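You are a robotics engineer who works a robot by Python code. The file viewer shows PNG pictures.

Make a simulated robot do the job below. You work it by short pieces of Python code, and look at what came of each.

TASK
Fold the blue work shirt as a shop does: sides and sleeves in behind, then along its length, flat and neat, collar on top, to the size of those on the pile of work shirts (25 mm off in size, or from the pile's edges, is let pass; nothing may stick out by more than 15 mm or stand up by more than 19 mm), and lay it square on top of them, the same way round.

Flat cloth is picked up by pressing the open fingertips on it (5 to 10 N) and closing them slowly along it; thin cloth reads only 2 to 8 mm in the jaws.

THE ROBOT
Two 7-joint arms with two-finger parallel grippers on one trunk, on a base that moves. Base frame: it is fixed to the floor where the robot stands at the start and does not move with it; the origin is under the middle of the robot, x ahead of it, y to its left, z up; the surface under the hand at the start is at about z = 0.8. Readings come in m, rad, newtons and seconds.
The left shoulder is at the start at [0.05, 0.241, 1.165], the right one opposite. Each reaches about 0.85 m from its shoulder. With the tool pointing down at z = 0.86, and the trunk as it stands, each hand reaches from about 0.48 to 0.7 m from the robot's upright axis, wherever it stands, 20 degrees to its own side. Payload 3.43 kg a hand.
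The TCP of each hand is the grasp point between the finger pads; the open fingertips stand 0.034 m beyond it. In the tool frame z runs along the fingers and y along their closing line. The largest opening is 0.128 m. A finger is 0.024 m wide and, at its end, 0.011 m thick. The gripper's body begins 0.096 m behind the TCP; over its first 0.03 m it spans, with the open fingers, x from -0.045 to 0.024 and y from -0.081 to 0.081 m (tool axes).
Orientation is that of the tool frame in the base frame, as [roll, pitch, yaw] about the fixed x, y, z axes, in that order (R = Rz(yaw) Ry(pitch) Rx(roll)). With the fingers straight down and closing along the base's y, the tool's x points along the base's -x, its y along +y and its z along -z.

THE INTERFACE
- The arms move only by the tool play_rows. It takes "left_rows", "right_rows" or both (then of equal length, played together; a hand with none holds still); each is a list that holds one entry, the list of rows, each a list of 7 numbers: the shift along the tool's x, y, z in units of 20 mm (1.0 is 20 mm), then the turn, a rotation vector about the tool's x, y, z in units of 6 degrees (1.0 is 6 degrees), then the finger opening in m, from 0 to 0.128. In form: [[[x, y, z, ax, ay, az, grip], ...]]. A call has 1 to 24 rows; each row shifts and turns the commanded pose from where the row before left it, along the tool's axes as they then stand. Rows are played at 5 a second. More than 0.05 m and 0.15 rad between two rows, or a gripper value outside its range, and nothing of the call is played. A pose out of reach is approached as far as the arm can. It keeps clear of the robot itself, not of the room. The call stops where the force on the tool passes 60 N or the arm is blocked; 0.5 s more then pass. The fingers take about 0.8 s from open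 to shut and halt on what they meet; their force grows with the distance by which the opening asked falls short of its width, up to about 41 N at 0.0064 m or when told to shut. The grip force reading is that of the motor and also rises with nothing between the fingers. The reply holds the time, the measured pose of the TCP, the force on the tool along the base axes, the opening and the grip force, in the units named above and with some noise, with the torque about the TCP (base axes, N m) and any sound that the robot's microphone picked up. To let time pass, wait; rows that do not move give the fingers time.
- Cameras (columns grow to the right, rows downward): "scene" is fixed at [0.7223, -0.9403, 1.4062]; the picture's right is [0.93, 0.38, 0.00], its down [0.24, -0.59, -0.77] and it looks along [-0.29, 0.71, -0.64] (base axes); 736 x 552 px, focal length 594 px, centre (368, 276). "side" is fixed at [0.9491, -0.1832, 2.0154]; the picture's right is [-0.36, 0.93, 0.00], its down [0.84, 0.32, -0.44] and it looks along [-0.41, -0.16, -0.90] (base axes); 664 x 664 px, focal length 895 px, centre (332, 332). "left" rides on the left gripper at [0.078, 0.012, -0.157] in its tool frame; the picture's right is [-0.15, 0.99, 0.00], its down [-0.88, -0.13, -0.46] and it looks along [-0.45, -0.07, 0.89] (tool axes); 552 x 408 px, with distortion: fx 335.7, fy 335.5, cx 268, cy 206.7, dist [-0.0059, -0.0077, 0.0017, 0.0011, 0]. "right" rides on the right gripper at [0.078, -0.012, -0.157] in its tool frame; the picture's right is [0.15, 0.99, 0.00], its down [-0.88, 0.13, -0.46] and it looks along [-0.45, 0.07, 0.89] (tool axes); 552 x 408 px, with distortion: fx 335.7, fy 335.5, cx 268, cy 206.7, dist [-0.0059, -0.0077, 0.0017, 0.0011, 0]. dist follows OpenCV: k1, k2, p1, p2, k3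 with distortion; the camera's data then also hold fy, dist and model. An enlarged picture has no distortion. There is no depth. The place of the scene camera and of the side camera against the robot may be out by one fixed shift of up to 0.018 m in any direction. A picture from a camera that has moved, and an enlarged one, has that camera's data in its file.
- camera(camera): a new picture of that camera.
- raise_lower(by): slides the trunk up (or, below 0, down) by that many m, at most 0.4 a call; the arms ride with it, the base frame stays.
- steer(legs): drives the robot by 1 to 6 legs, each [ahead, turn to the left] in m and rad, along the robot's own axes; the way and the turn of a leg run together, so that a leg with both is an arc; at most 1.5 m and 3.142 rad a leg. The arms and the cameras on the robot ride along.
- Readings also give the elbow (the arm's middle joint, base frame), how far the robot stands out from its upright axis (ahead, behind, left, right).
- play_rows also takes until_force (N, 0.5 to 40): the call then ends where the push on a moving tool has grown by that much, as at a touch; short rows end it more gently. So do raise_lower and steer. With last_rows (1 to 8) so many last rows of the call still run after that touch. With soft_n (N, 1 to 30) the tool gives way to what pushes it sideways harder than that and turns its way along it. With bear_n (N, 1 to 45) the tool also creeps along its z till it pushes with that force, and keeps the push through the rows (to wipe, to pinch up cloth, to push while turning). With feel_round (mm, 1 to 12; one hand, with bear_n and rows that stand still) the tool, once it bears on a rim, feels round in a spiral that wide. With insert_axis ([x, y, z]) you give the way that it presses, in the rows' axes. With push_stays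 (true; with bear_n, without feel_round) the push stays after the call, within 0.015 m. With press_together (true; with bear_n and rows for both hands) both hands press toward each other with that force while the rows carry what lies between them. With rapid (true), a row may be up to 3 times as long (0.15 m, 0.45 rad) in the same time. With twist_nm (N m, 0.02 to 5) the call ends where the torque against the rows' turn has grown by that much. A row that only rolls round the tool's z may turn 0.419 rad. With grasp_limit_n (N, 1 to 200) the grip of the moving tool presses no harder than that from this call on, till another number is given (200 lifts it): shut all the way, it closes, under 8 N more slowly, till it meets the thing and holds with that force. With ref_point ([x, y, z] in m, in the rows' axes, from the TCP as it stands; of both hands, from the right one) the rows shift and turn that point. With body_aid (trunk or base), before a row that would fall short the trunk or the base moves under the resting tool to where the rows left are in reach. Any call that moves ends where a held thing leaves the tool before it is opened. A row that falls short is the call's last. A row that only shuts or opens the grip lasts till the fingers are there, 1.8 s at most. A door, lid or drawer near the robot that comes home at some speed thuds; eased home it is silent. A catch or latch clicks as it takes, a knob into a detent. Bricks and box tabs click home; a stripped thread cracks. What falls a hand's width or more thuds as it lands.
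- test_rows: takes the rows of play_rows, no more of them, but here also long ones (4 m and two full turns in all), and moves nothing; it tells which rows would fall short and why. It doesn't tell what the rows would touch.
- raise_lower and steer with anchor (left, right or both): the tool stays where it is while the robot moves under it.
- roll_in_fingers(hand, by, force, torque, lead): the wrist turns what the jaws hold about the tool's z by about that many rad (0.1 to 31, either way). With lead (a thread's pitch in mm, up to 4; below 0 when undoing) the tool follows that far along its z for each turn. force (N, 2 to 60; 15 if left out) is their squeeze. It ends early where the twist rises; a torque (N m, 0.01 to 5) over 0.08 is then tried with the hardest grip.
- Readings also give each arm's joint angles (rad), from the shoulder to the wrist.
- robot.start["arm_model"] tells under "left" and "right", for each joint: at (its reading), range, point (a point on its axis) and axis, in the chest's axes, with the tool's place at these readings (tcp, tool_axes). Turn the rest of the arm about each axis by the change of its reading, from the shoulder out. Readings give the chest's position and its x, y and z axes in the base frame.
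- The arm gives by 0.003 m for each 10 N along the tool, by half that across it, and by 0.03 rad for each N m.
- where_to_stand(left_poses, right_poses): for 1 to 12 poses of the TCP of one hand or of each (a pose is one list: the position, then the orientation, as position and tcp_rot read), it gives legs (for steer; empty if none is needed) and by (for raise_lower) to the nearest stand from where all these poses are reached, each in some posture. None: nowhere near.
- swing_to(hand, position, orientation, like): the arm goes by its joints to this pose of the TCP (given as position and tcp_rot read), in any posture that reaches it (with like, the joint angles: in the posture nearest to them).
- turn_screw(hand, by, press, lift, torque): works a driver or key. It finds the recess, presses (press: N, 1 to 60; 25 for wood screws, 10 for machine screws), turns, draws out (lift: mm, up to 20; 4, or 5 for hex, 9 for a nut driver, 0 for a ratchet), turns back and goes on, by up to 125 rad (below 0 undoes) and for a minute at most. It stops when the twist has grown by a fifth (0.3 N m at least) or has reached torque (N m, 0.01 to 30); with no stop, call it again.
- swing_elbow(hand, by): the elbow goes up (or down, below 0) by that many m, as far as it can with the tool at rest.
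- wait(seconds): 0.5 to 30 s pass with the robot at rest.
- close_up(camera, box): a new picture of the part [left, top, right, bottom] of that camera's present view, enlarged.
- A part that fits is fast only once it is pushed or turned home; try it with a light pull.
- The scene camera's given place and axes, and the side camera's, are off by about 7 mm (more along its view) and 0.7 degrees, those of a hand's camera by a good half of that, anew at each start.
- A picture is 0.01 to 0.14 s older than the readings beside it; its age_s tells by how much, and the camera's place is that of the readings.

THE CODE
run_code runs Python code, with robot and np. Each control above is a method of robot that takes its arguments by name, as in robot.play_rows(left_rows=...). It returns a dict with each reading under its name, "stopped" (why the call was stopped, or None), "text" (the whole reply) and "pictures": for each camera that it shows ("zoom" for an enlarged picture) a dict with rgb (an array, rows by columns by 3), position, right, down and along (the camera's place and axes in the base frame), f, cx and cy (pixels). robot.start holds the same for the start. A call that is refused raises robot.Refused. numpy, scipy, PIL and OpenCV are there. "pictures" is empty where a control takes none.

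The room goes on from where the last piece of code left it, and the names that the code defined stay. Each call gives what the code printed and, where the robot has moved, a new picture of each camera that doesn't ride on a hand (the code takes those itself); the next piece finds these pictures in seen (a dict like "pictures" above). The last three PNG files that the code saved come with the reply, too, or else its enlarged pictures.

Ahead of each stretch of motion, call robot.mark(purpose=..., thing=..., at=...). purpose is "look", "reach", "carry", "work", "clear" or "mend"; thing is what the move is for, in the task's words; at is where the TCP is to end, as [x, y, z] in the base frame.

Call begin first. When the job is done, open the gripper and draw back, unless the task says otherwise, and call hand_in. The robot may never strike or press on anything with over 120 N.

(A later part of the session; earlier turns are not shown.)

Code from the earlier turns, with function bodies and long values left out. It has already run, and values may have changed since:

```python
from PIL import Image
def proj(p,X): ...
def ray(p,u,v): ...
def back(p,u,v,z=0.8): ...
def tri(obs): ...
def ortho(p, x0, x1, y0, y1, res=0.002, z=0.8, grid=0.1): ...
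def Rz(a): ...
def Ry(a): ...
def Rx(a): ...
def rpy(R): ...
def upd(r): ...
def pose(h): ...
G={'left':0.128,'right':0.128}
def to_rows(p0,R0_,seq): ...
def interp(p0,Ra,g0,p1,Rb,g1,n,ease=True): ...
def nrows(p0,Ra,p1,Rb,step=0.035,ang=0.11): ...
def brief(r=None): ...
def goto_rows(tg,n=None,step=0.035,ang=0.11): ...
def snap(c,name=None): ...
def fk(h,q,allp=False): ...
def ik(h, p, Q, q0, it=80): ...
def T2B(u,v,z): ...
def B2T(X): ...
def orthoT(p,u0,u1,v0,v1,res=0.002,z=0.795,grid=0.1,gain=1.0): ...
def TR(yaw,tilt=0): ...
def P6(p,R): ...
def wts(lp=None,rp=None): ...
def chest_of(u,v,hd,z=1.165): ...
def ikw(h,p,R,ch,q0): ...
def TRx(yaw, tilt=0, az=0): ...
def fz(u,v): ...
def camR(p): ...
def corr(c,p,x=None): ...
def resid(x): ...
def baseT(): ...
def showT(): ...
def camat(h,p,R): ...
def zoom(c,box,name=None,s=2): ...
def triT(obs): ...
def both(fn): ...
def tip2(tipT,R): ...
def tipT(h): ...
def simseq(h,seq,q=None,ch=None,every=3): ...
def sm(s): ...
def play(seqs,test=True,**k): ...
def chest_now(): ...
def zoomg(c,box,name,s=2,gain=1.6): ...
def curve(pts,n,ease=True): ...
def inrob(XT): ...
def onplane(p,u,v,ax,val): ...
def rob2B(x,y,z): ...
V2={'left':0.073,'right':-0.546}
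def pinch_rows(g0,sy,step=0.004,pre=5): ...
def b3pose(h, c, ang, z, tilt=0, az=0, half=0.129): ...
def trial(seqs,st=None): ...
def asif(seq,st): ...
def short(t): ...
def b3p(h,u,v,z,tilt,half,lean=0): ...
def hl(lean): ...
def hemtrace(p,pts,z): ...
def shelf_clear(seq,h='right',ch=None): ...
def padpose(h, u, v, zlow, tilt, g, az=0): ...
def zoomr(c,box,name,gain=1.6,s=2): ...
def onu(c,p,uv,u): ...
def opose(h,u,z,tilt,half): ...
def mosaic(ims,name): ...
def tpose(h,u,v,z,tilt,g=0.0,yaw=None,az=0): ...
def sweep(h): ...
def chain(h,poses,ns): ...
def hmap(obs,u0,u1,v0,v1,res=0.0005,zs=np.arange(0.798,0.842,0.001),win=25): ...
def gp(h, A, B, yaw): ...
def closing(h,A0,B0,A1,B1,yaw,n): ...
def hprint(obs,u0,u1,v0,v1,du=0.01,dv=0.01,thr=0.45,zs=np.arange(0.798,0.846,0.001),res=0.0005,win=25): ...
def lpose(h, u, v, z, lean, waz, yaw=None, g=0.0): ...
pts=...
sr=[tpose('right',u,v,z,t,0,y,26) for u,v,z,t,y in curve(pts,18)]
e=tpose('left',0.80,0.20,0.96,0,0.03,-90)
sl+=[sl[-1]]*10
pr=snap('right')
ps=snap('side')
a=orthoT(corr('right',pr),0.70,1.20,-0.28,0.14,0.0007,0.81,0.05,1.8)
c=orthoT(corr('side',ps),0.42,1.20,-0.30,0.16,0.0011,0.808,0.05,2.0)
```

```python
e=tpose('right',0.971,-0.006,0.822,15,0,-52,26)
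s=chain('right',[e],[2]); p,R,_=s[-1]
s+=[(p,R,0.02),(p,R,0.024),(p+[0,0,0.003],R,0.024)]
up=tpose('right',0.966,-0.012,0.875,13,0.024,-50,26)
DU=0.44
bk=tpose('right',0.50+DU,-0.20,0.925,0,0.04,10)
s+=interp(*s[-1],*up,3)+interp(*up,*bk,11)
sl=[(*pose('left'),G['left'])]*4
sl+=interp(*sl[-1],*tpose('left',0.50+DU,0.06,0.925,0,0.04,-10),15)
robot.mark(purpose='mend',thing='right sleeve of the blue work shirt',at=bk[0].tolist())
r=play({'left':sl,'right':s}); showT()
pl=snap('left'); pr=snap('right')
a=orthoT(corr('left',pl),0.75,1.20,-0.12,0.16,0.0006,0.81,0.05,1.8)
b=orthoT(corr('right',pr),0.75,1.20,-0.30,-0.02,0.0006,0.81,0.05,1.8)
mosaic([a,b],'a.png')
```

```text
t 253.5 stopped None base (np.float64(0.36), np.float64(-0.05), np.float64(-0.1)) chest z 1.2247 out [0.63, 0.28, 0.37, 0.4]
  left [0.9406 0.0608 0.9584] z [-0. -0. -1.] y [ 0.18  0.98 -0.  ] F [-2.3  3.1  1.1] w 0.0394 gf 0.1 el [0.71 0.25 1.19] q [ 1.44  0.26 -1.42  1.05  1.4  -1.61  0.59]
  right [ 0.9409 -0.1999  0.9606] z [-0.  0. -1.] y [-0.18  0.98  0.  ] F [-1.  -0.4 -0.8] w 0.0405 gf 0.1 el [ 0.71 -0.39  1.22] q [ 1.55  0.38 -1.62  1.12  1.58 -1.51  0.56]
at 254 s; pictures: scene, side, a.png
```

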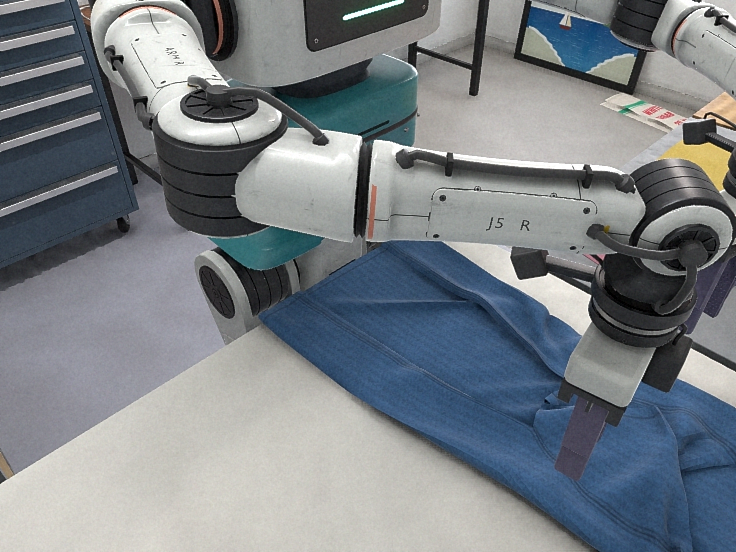

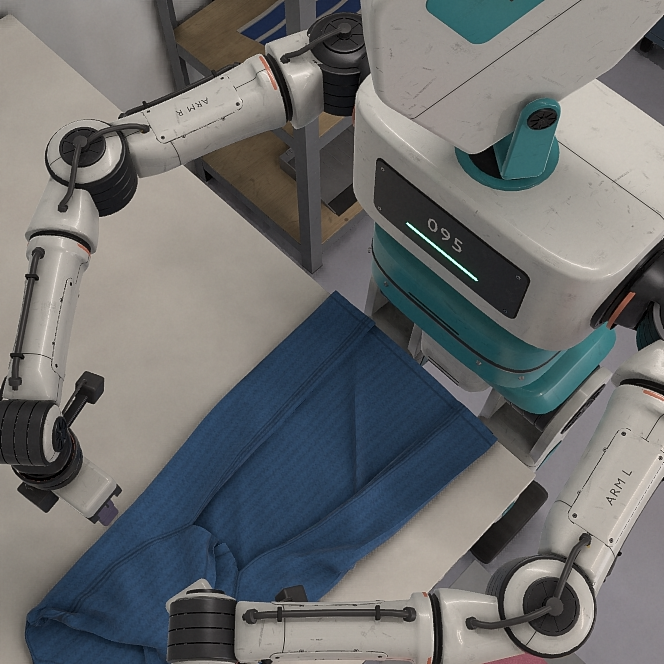

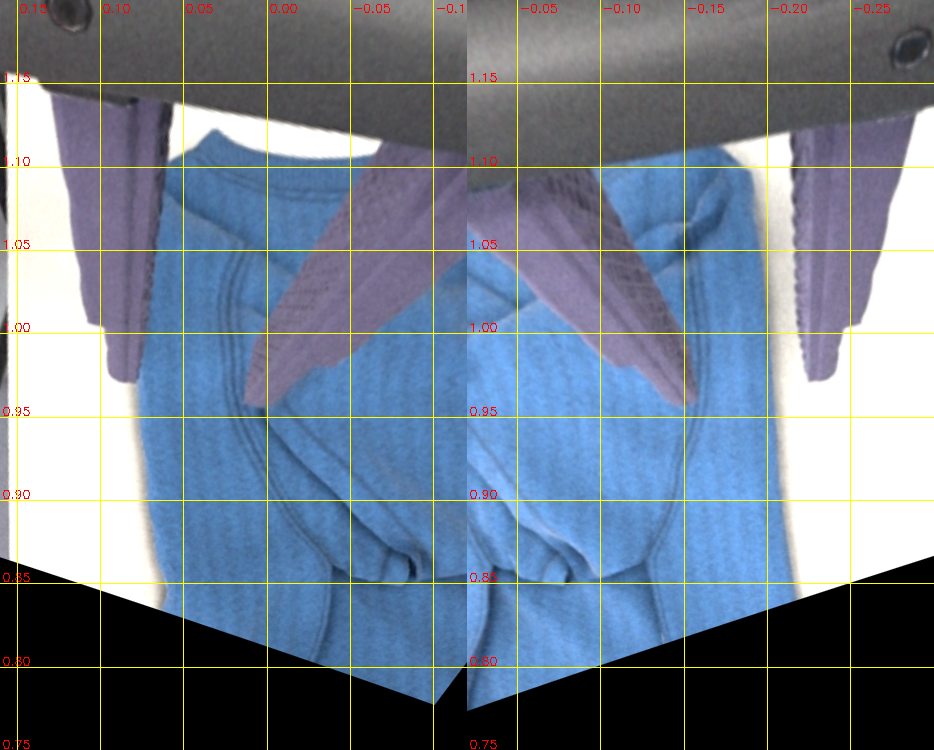

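```python
robot.mark(purpose='mend',thing='hem of the blue work shirt',at=T2B(0.50,0.06,0.96).tolist())
r=upd(robot.steer(legs=[[-0.44,0.0]])); showT()
pl=snap('left'); pr=snap('right'); ps=snap('side')
Za=robot.close_up(camera='left',box=[110,60,470,300])['pictures']['zoom']; ZRa=robot.close_up(camera='right',box=[70,60,430,300])['pictures']['zoom']
mosaic([np.clip(pl['rgb']*1.6,0,255).astype(np.uint8),np.clip(pr['rgb']*1.6,0,255).astype(np.uint8)],'b.png')
Image.fromarray(orthoT(corr('side',ps),0.42,1.16,-0.32,0.16,0.0008,0.808,0.05,2.0)).save('a.png')
```

```text
t 256.5 stopped None base (np.float64(-0.074), np.float64(-0.055), np.float64(0.3)) chest z 1.2247 out [0.63, 0.28, 0.37, 0.4]
  left [0.4992 0.0604 0.9588] z [-0. -0. -1.] y [ 0.16  0.99 -0.  ] F [-1.8  1.7 -0.5] w 0.0394 gf 0.1 el [0.27 0.25 1.19] q [ 1.44  0.27 -1.41  1.05  1.4  -1.61  0.6 ]
  right [ 0.5011 -0.2008  0.9603] z [-0.  0. -1.] y [-0.18  0.98  0.  ] F [-0.3 -0.7  0.6] w 0.0405 gf 0.0 el [ 0.27 -0.39  1.22] q [ 1.54  0.38 -1.62  1.12  1.58 -1.51  0.56]
at 256 s; pictures: scene, side, b.png, a.png
```

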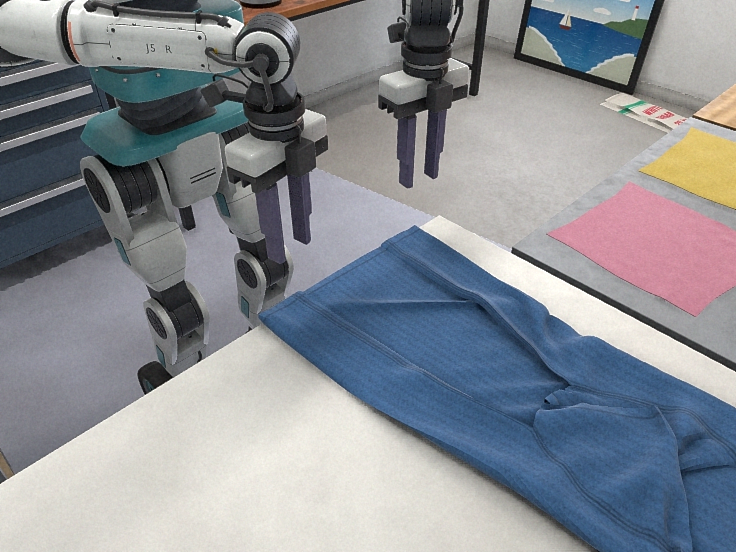

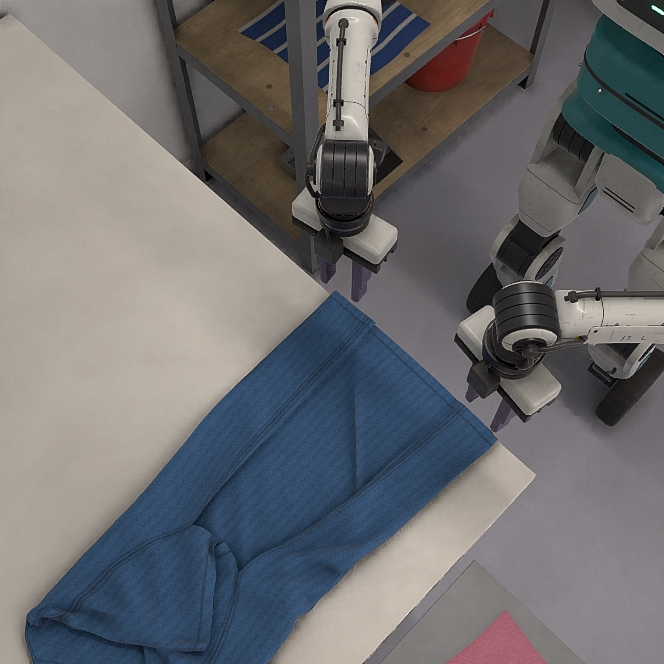

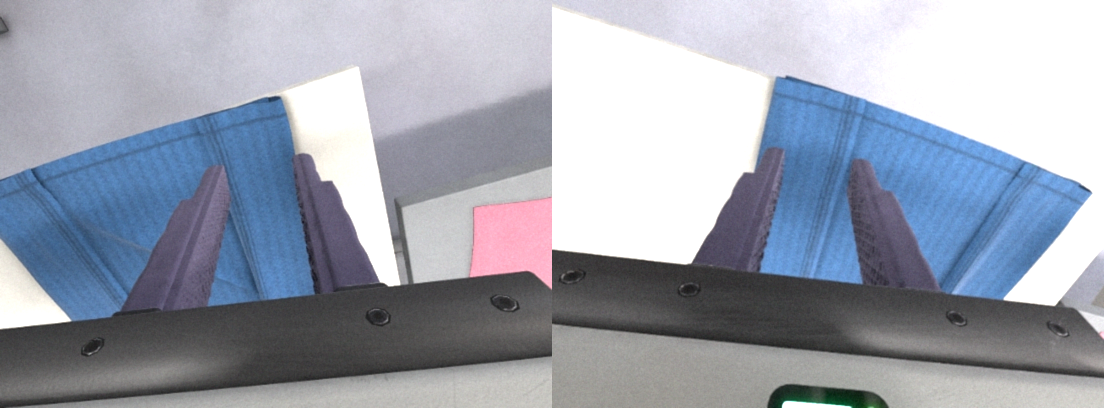

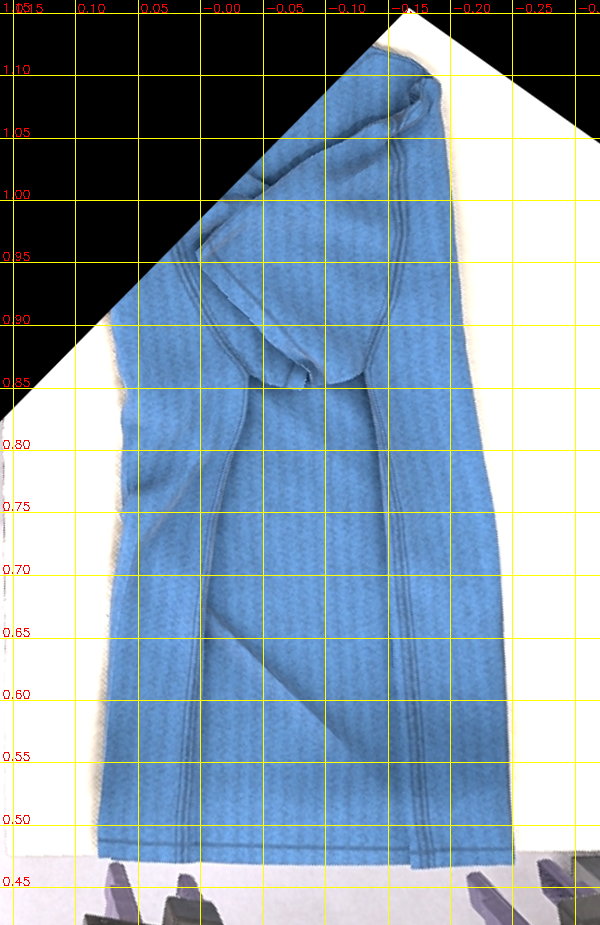

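```python
tl=tpose('left',0.492,0.026,0.868,0,0.05,0); tr=tpose('right',0.492,-0.19,0.868,0,0.05,0)
robot.mark(purpose='mend',thing='hem of the blue work shirt',at=tl[0].tolist())
r=play({'left':chain('left',[tl],[4]),'right':chain('right',[tr],[4])}); showT()
Zb=robot.close_up(camera='left',box=[130,60,410,270])['pictures']['zoom']; ZRb=robot.close_up(camera='right',box=[130,60,410,270])['pictures']['zoom']
hprint([('left',Za),('left',Zb)],0.465,0.535,-0.04,0.10,dv=0.007,zs=np.arange(0.796,0.835,0.001),win=19,thr=0.4)
hprint([('right',ZRa),('right',ZRb)],0.465,0.535,-0.265,-0.125,dv=0.007,zs=np.arange(0.796,0.835,0.001),win=19,thr=0.4)
a=orthoT(corr('left',Zb),0.44,0.58,-0.05,0.11,0.00025,0.808,0.02,1.7)
b=orthoT(corr('right',ZRb),0.44,0.58,-0.28,-0.12,0.00025,0.808,0.02,1.7)
mosaic([a,b],'a.png')
Z4=zoomg('scene',[245,205,445,345],'c.png',s=1.6,gain=1.6)
```

```text
t 258.0 stopped None base (np.float64(-0.075), np.float64(-0.055), np.float64(0.3)) chest z 1.2247 out [0.62, 0.28, 0.34, 0.4]
  left [0.4916 0.0263 0.9018] z [-0.  0. -1.] y [0.01 1.   0.  ] F [-2.5  2.7  0.5] w 0.0511 gf 0.1 el [0.27 0.23 1.16] q [ 1.34  0.18 -1.43  0.99  1.33 -1.52  0.79]
  right [ 0.4913 -0.1897  0.9019] z [ 0.  0. -1.] y [0. 1. 0.] F [0.4 0.5 0.1] w 0.0499 gf 0.0 el [ 0.27 -0.38  1.19] q [ 1.44  0.37 -1.64  1.14  1.51 -1.41  0.78]
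        93   86   79   72   65   58   51   44   37   30   23   16    9    2   -5  -12  -19  -26  -33
0.525   11   -4    .    .    .    .   -4    5    7    7   10    9    .   28   34   -4    9   25    .
0.515    4   -4    6    .    .    .    3    9    7    8    8    8    5    1    1    1    6    .    .
0.505    2   -4    .   23   19    .    .    9    8    7    8    8    7    6    4   -4    .    .    0
0.495   -2    0    8    9    6    7    7    9    9    8    9   10    9    7    7    6    2   -2    2
0.485    4    3    8   13   11   10    9   10    9    9   11   11    9    8    4    3    3    3    4
0.475   -4    4    9    6    1    4    6    5    1   10   11   11    9    8    8    5    6    4    5
      -132 -139 -146 -153 -160 -167 -174 -181 -188 -195 -202 -209 -216 -223 -230 -237 -244 -251 -258
0.525    .    .   -4    .   -4    7    6    5    5    9    8    6    6    4    .    .   14    .    .
0.515   22    .   24   33    0    4    6    5    8    8   12   12    6    .    .    1    3    1    5
0.505   -1    4    .    .   -1    1    3    4    4    7    6    7    5   10    .   14    4    1    3
0.495    3    0   -4   -1    3    4    4    4    6    4    8    7    8    7    5   11    4   -3   -4
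0.485    5    5    6    6    6    7    7    7    9    9   10   11   14   15   15   17   10    2    0
0.475   10    7    8    7   10   10   10    7    7   13    4    7    9   11   12   13   11    6    5
at 258 s; pictures: scene, side, a.png, c.png
```

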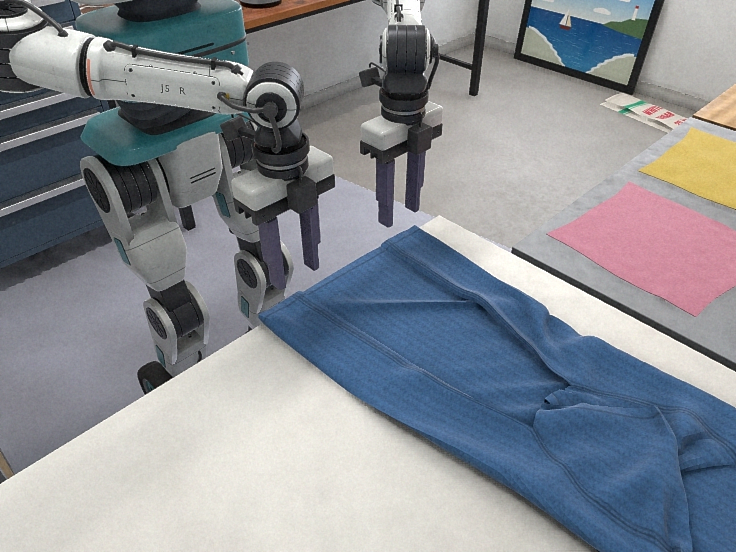

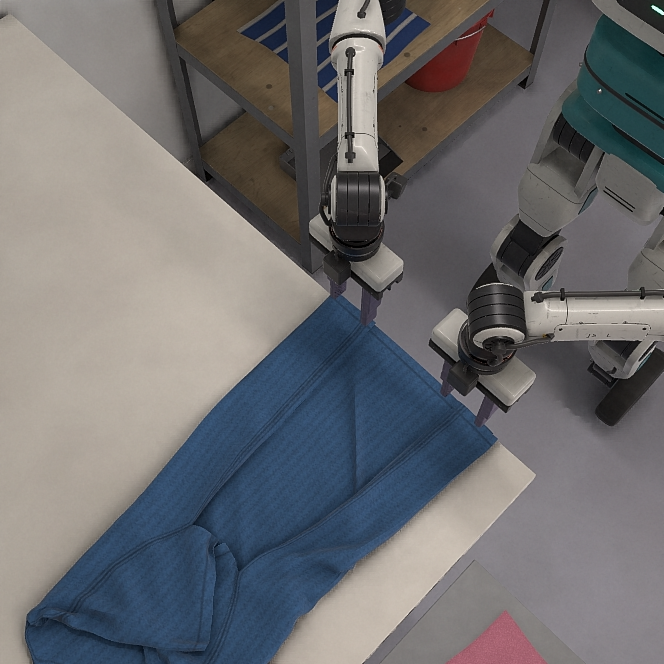

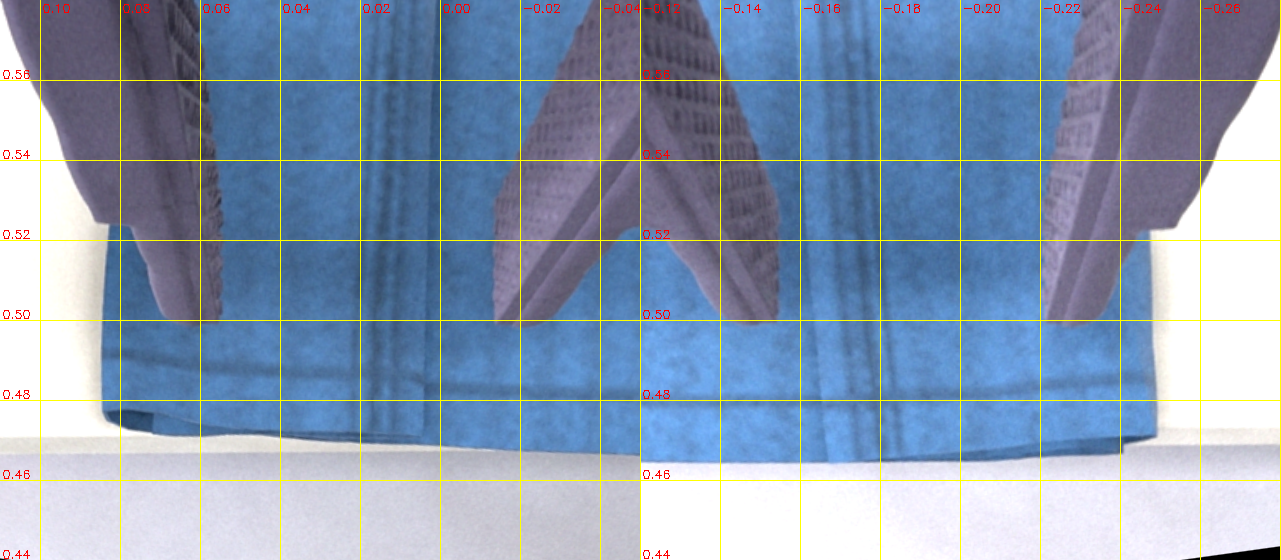

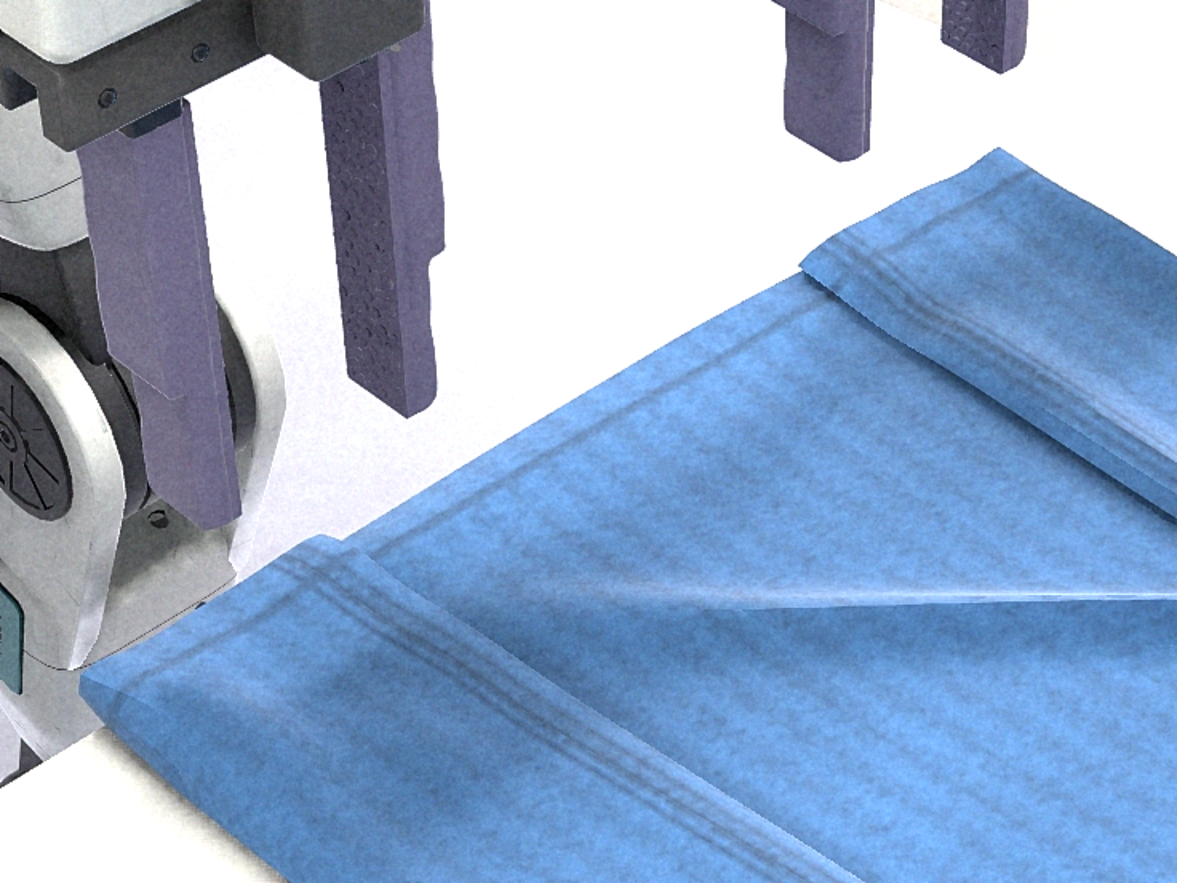

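```python
PA={'left':np.array([0.490,0.009,0.8052]),'right':np.array([0.488,-0.170,0.8047])}
PB={'left':np.array([0.490,0.042,0.8052]),'right':np.array([0.488,-0.203,0.8047])}
seqs={};PA1={};PB1={}
for h in V2:
    d=(PB[h]-PA[h])/np.linalg.norm(PB[h]-PA[h])
    g0=gp(h,PA[h],PB[h],0); up=(g0[0]+[0,0,0.02],g0[1],g0[2])
    s=chain(h,[up,g0],[3,3]); PA1[h]=PA[h]+d*0.006; PB1[h]=PB[h]-d*0.011
    seqs[h]=s+[s[-1]]+closing(h,PA[h],PB[h],PA1[h],PB1[h],0,4)
robot.mark(purpose='mend',thing='side flaps of the blue work shirt',at=seqs['left'][-1][0].tolist())
r=play(seqs); showT()
a=zoomg('left',[190,110,370,245],'a.png',s=1,gain=1.7); b=zoomg('right',[180,110,360,245],'a.png',s=1,gain=1.7)
def g8(z,gain=1.7): return np.clip(z['rgb']*gain,0,255).astype(np.uint8)
mosaic([g8(a),g8(b)],'a.png')
```

```text
t 261.6 stopped None base (np.float64(-0.075), np.float64(-0.055), np.float64(0.3)) chest z 1.2254 out [0.62, 0.28, 0.33, 0.38]
  left [0.4902 0.0235 0.8399] z [ 0. -0. -1.] y [-0.01  1.   -0.  ] F [-2.5  2.1  2.3] w 0.0148 gf 1.2 el [0.26 0.21 1.13] q [ 1.24  0.13 -1.46  0.9   1.27 -1.42  0.76]
  right [ 0.488  -0.184   0.8396] z [-0.   -0.01 -1.  ] y [ 0.    1.   -0.01] F [-0.5 -0.9  3. ] w 0.0151 gf 0.9 el [ 0.27 -0.37  1.16] q [ 1.35  0.31 -1.69  1.04  1.47 -1.31  0.76]
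at 262 s; pictures: scene, side, a.png
```

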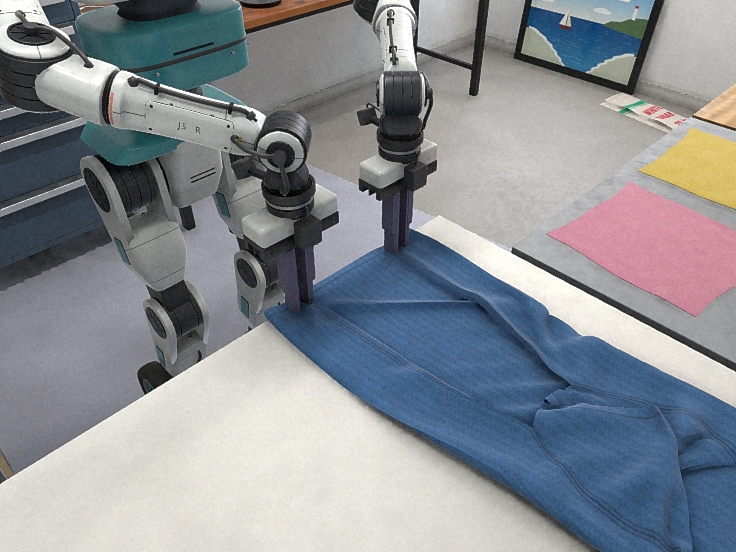

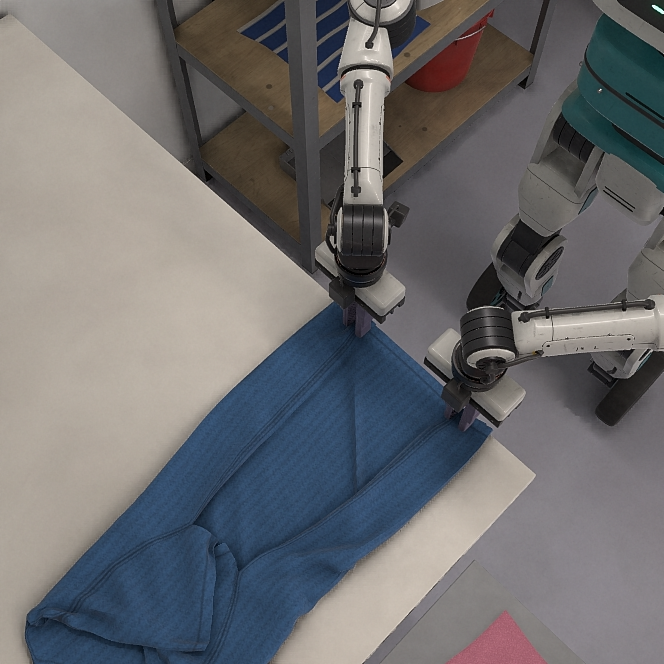

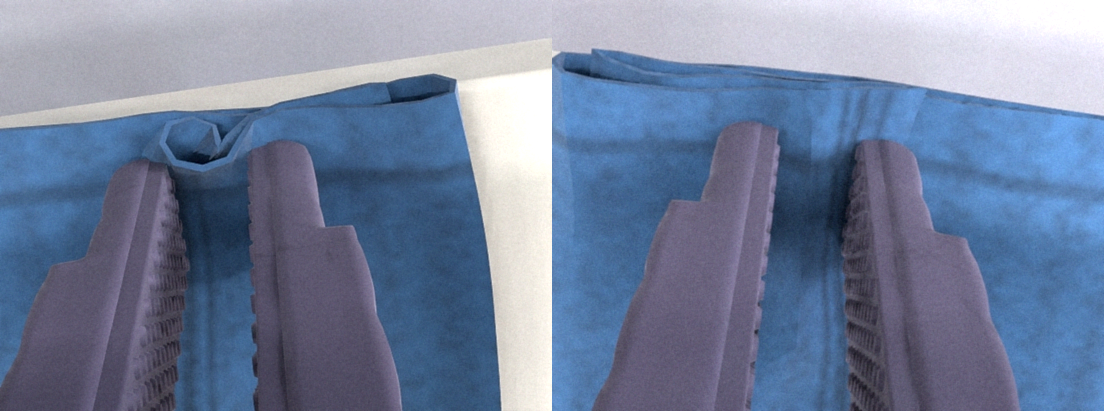

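```python
seqs={}
for h in V2:
    p,R=pose(h); p=p+[0,0,-0.0006 if h=='right' else 0.0005]
    seqs[h]=[(p,R,0.012),(p,R,0.0),(p,R,0.0),(p,R,0.0)]
r=play(seqs); showT()
a=zoomg('left',[190,110,370,245],'a.png',s=1,gain=1.7); b=zoomg('right',[180,110,360,245],'a.png',s=1,gain=1.7)
mosaic([g8(a),g8(b)],'a.png')
```

```text
t 267.6 stopped None base (np.float64(-0.075), np.float64(-0.055), np.float64(0.3)) chest z 1.2254 out [0.62, 0.28, 0.33, 0.38]
  left [0.4898 0.0233 0.8402] z [ 0.01 -0.   -1.  ] y [-0.01  1.   -0.  ] F [-1.8  2.   1.4] w 0.0038 gf 14.2 el [0.26 0.21 1.13] q [ 1.24  0.14 -1.46  0.9   1.27 -1.42  0.76]
  right [ 0.4881 -0.1843  0.8397] z [-0.01 -0.   -1.  ] y [ 0.  1. -0.] F [-0.8 -1.1  4.5] w 0.004 gf 41.2 el [ 0.27 -0.37  1.16] q [ 1.34  0.31 -1.68  1.03  1.48 -1.31  0.76]
at 268 s; pictures: scene, side, a.png
```

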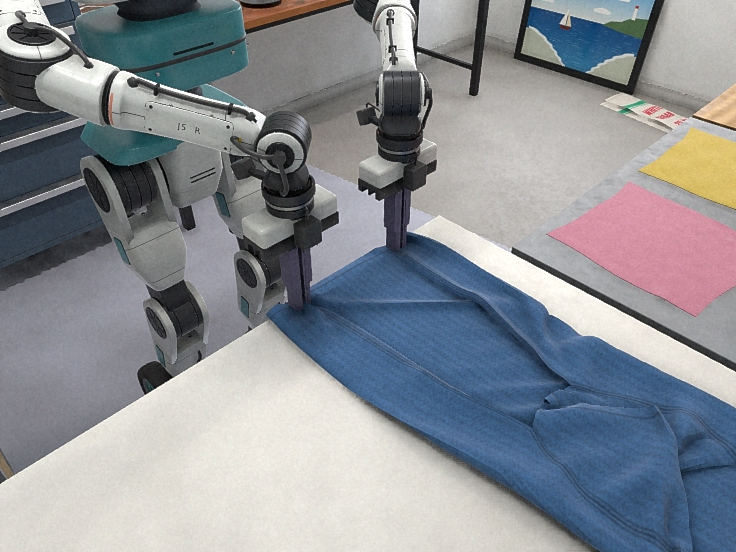

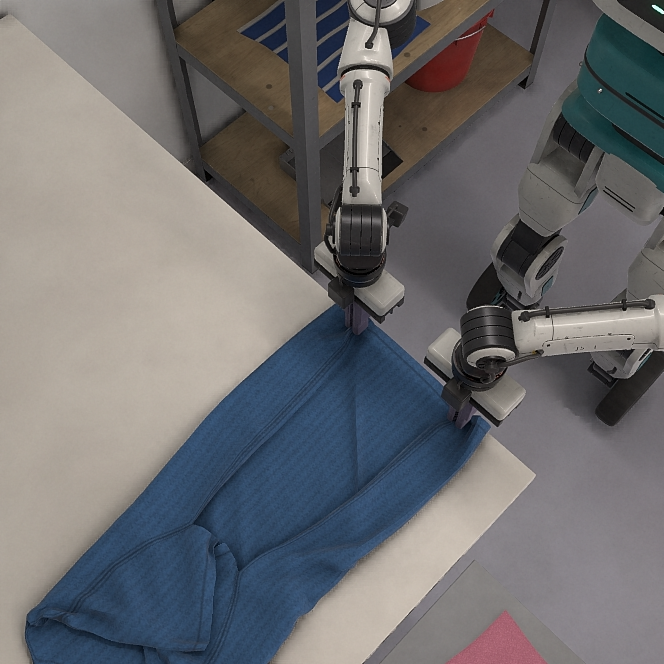

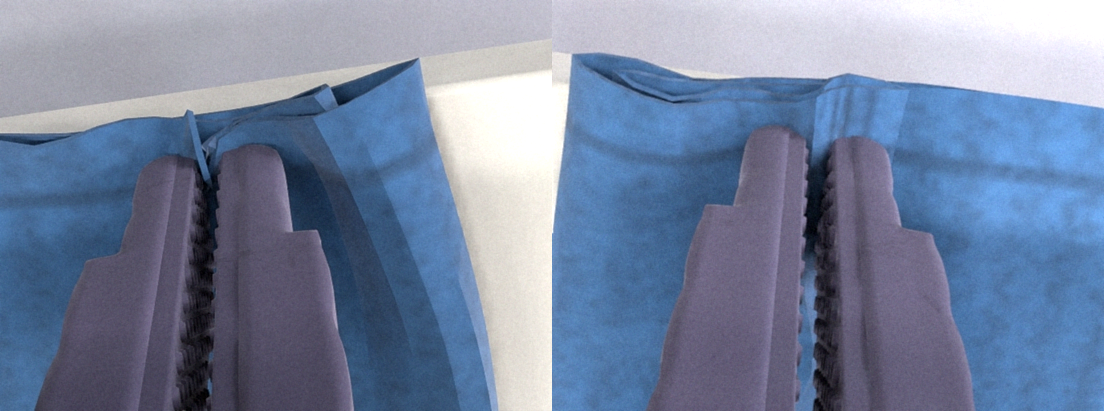

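```python
seqs={'left':chain('left',[lpose('left',0.492,0.024,0.85,3,90,0)],[4]),'right':chain('right',[lpose('right',0.490,-0.186,0.85,3,-90,0)],[4])}
r=play(seqs); showT()
a=zoomg('left',[130,60,410,270],'a.png',s=1,gain=1.7); b=zoomg('right',[130,60,410,270],'a.png',s=1,gain=1.7)
mosaic([g8(a),g8(b)],'a.png')
Z4=zoomg('scene',[245,185,465,345],'c.png',s=1.6,gain=1.6)
```

```text
t 268.9 stopped None base (np.float64(-0.075), np.float64(-0.055), np.float64(0.3)) chest z 1.2237 out [0.62, 0.28, 0.35, 0.4]
  left [0.4922 0.0254 0.8835] z [-0.   -0.05 -1.  ] y [-0.    1.   -0.05] F [-1.9  3.3 -1.3] w 0.0038 gf 14.0 el [0.27 0.23 1.15] q [ 1.31  0.2  -1.44  0.99  1.35 -1.46  0.78]
  right [ 0.4895 -0.1881  0.8821] z [-0.    0.06 -1.  ] y [-0.    1.    0.06] F [ 0.3  0.9 -0.3] w 0.004 gf 41.1 el [ 0.26 -0.39  1.17] q [ 1.4   0.39 -1.62  1.13  1.52 -1.36  0.75]
at 269 s; pictures: scene, side, a.png, c.png
```

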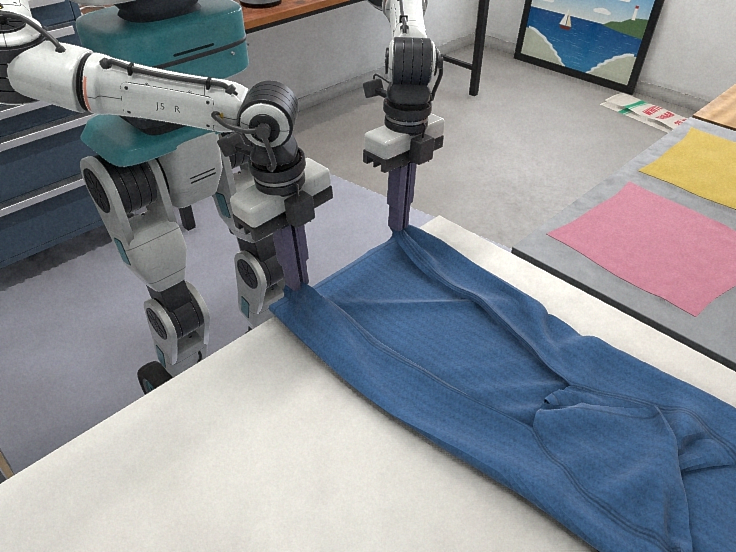

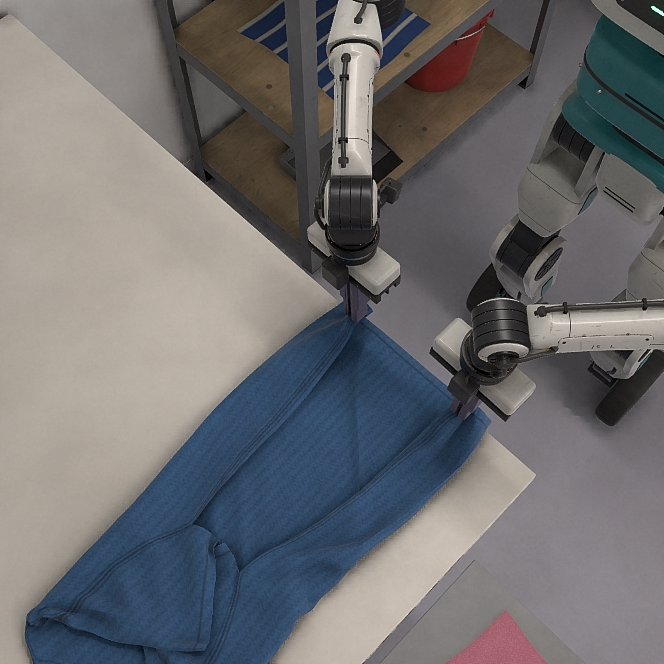

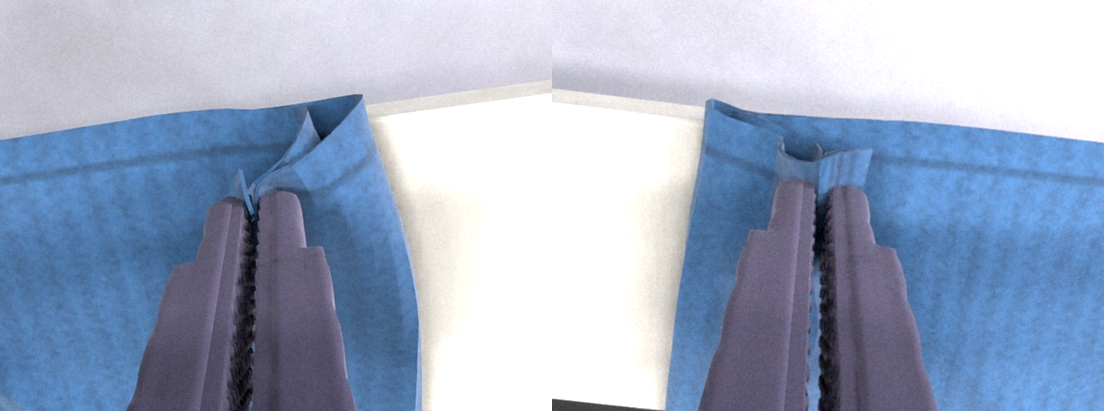

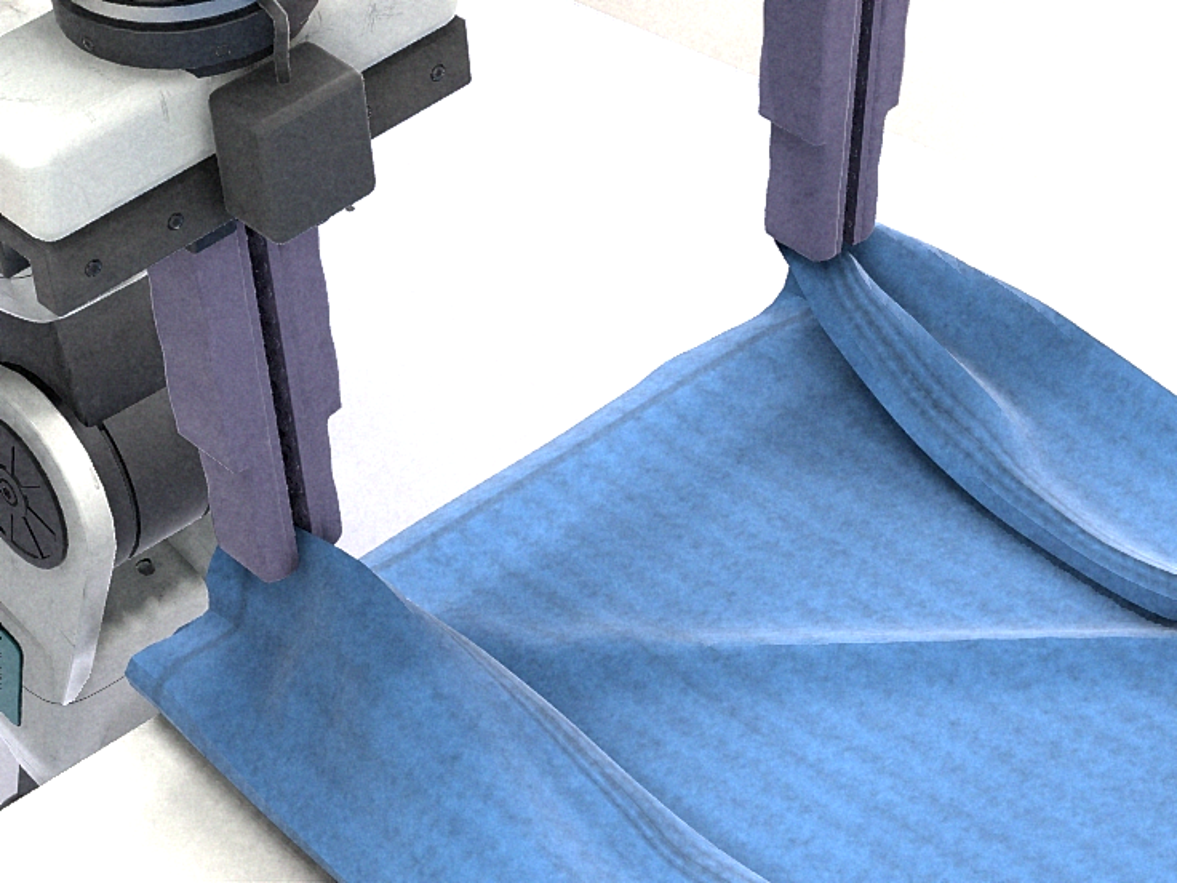

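```python
pl_=[(0.492,0.024,0.85,3),(0.494,0.028,0.877,5),(0.488,0.004,0.857,10),(0.481,-0.014,0.832,13),(0.479,-0.020,0.816,14)]
pr_=[(0.490,-0.186,0.85,3),(0.492,-0.194,0.877,5),(0.486,-0.171,0.857,10),(0.479,-0.153,0.832,13),(0.477,-0.147,0.816,14)]
seqs={'left':[lpose('left',u,v,z,t,90,0) for u,v,z,t in curve(pl_,11)],'right':[lpose('right',u,v,z,t,-90,0) for u,v,z,t in curve(pr_,11)]}
robot.mark(purpose='mend',thing='side flaps of the blue work shirt',at=seqs['left'][-1][0].tolist())
r=play(seqs); showT()
pl=snap('left'); pr=snap('right'); ps=snap('side')
mosaic([g8(pl),g8(pr)],'b.png')
Image.fromarray(orthoT(corr('side',ps),0.42,1.16,-0.32,0.16,0.0008,0.808,0.05,2.0)).save('a.png')
```

```text
t 271.7 stopped None base (np.float64(-0.075), np.float64(-0.055), np.float64(0.3)) chest z 1.2241 out [0.61, 0.28, 0.36, 0.41]
  left [ 0.4789 -0.0118  0.8492] z [ 0.   -0.24 -0.97] y [ 0.01  0.97 -0.24] F [-2.1  3.1  0.4] w 0.0036 gf 13.7 el [0.25 0.24 1.11] q [ 1.18  0.22 -1.36  1.03  1.37 -1.31  0.74]
  right [ 0.4771 -0.1552  0.8493] z [ 0.01  0.24 -0.97] y [-0.    0.97  0.24] F [ 0.1  0.9 -0.1] w 0.004 gf 40.5 el [ 0.25 -0.4   1.14] q [ 1.29  0.42 -1.58  1.17  1.56 -1.2   0.72]
at 272 s; pictures: scene, side, b.png, a.png
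```

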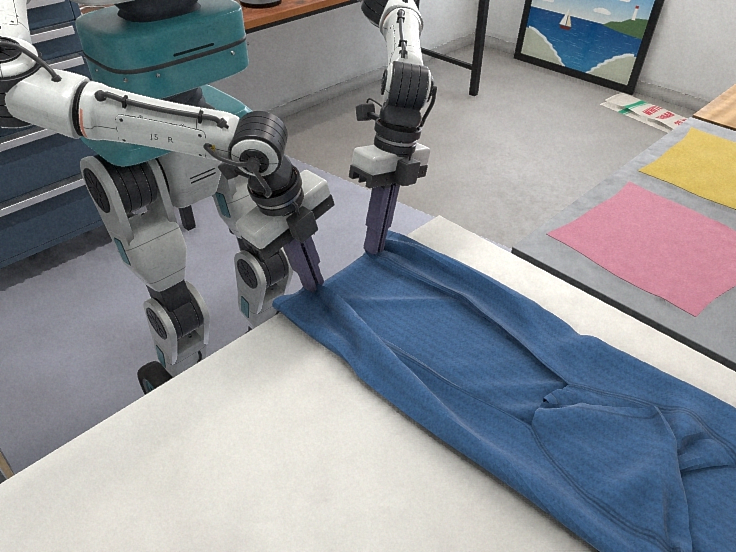

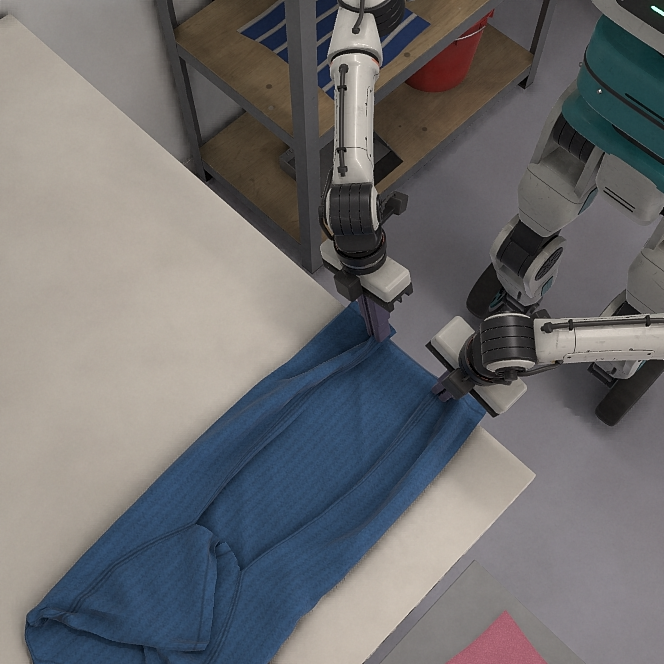

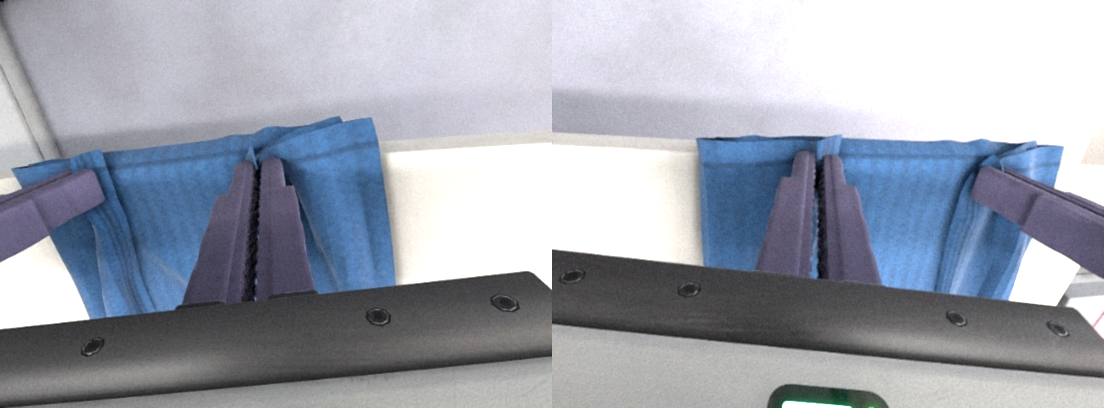

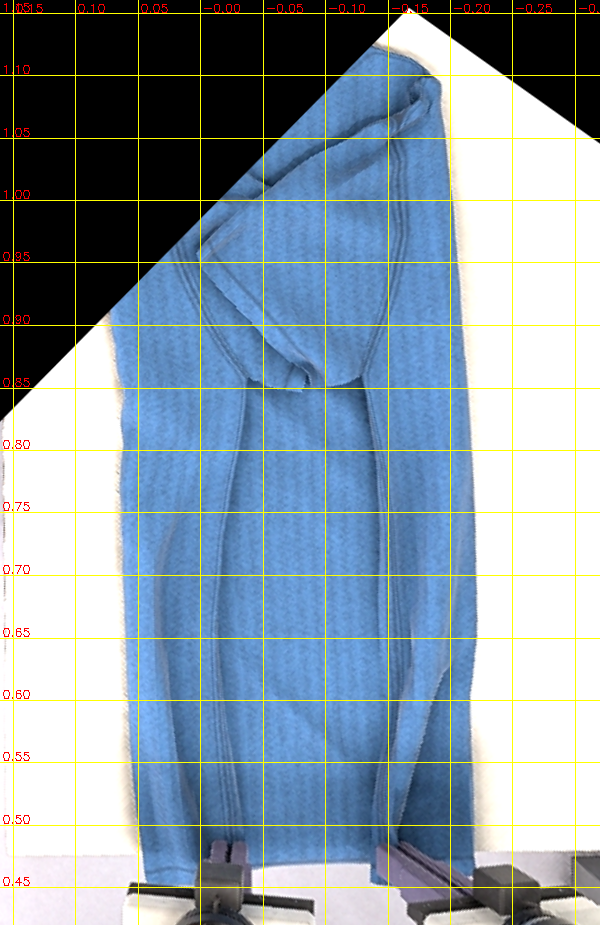

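```python
Z4=zoomg('scene',[255,200,575,440],'c.png',s=1.7,gain=1.6)
a=zoomg('left',[100,90,420,250],'a.png',s=2,gain=1.7); b=zoomg('right',[130,100,450,260],'b.png',s=2,gain=1.7)
```

```text
at 272 s; pictures: c.png, a.png, b.png
```

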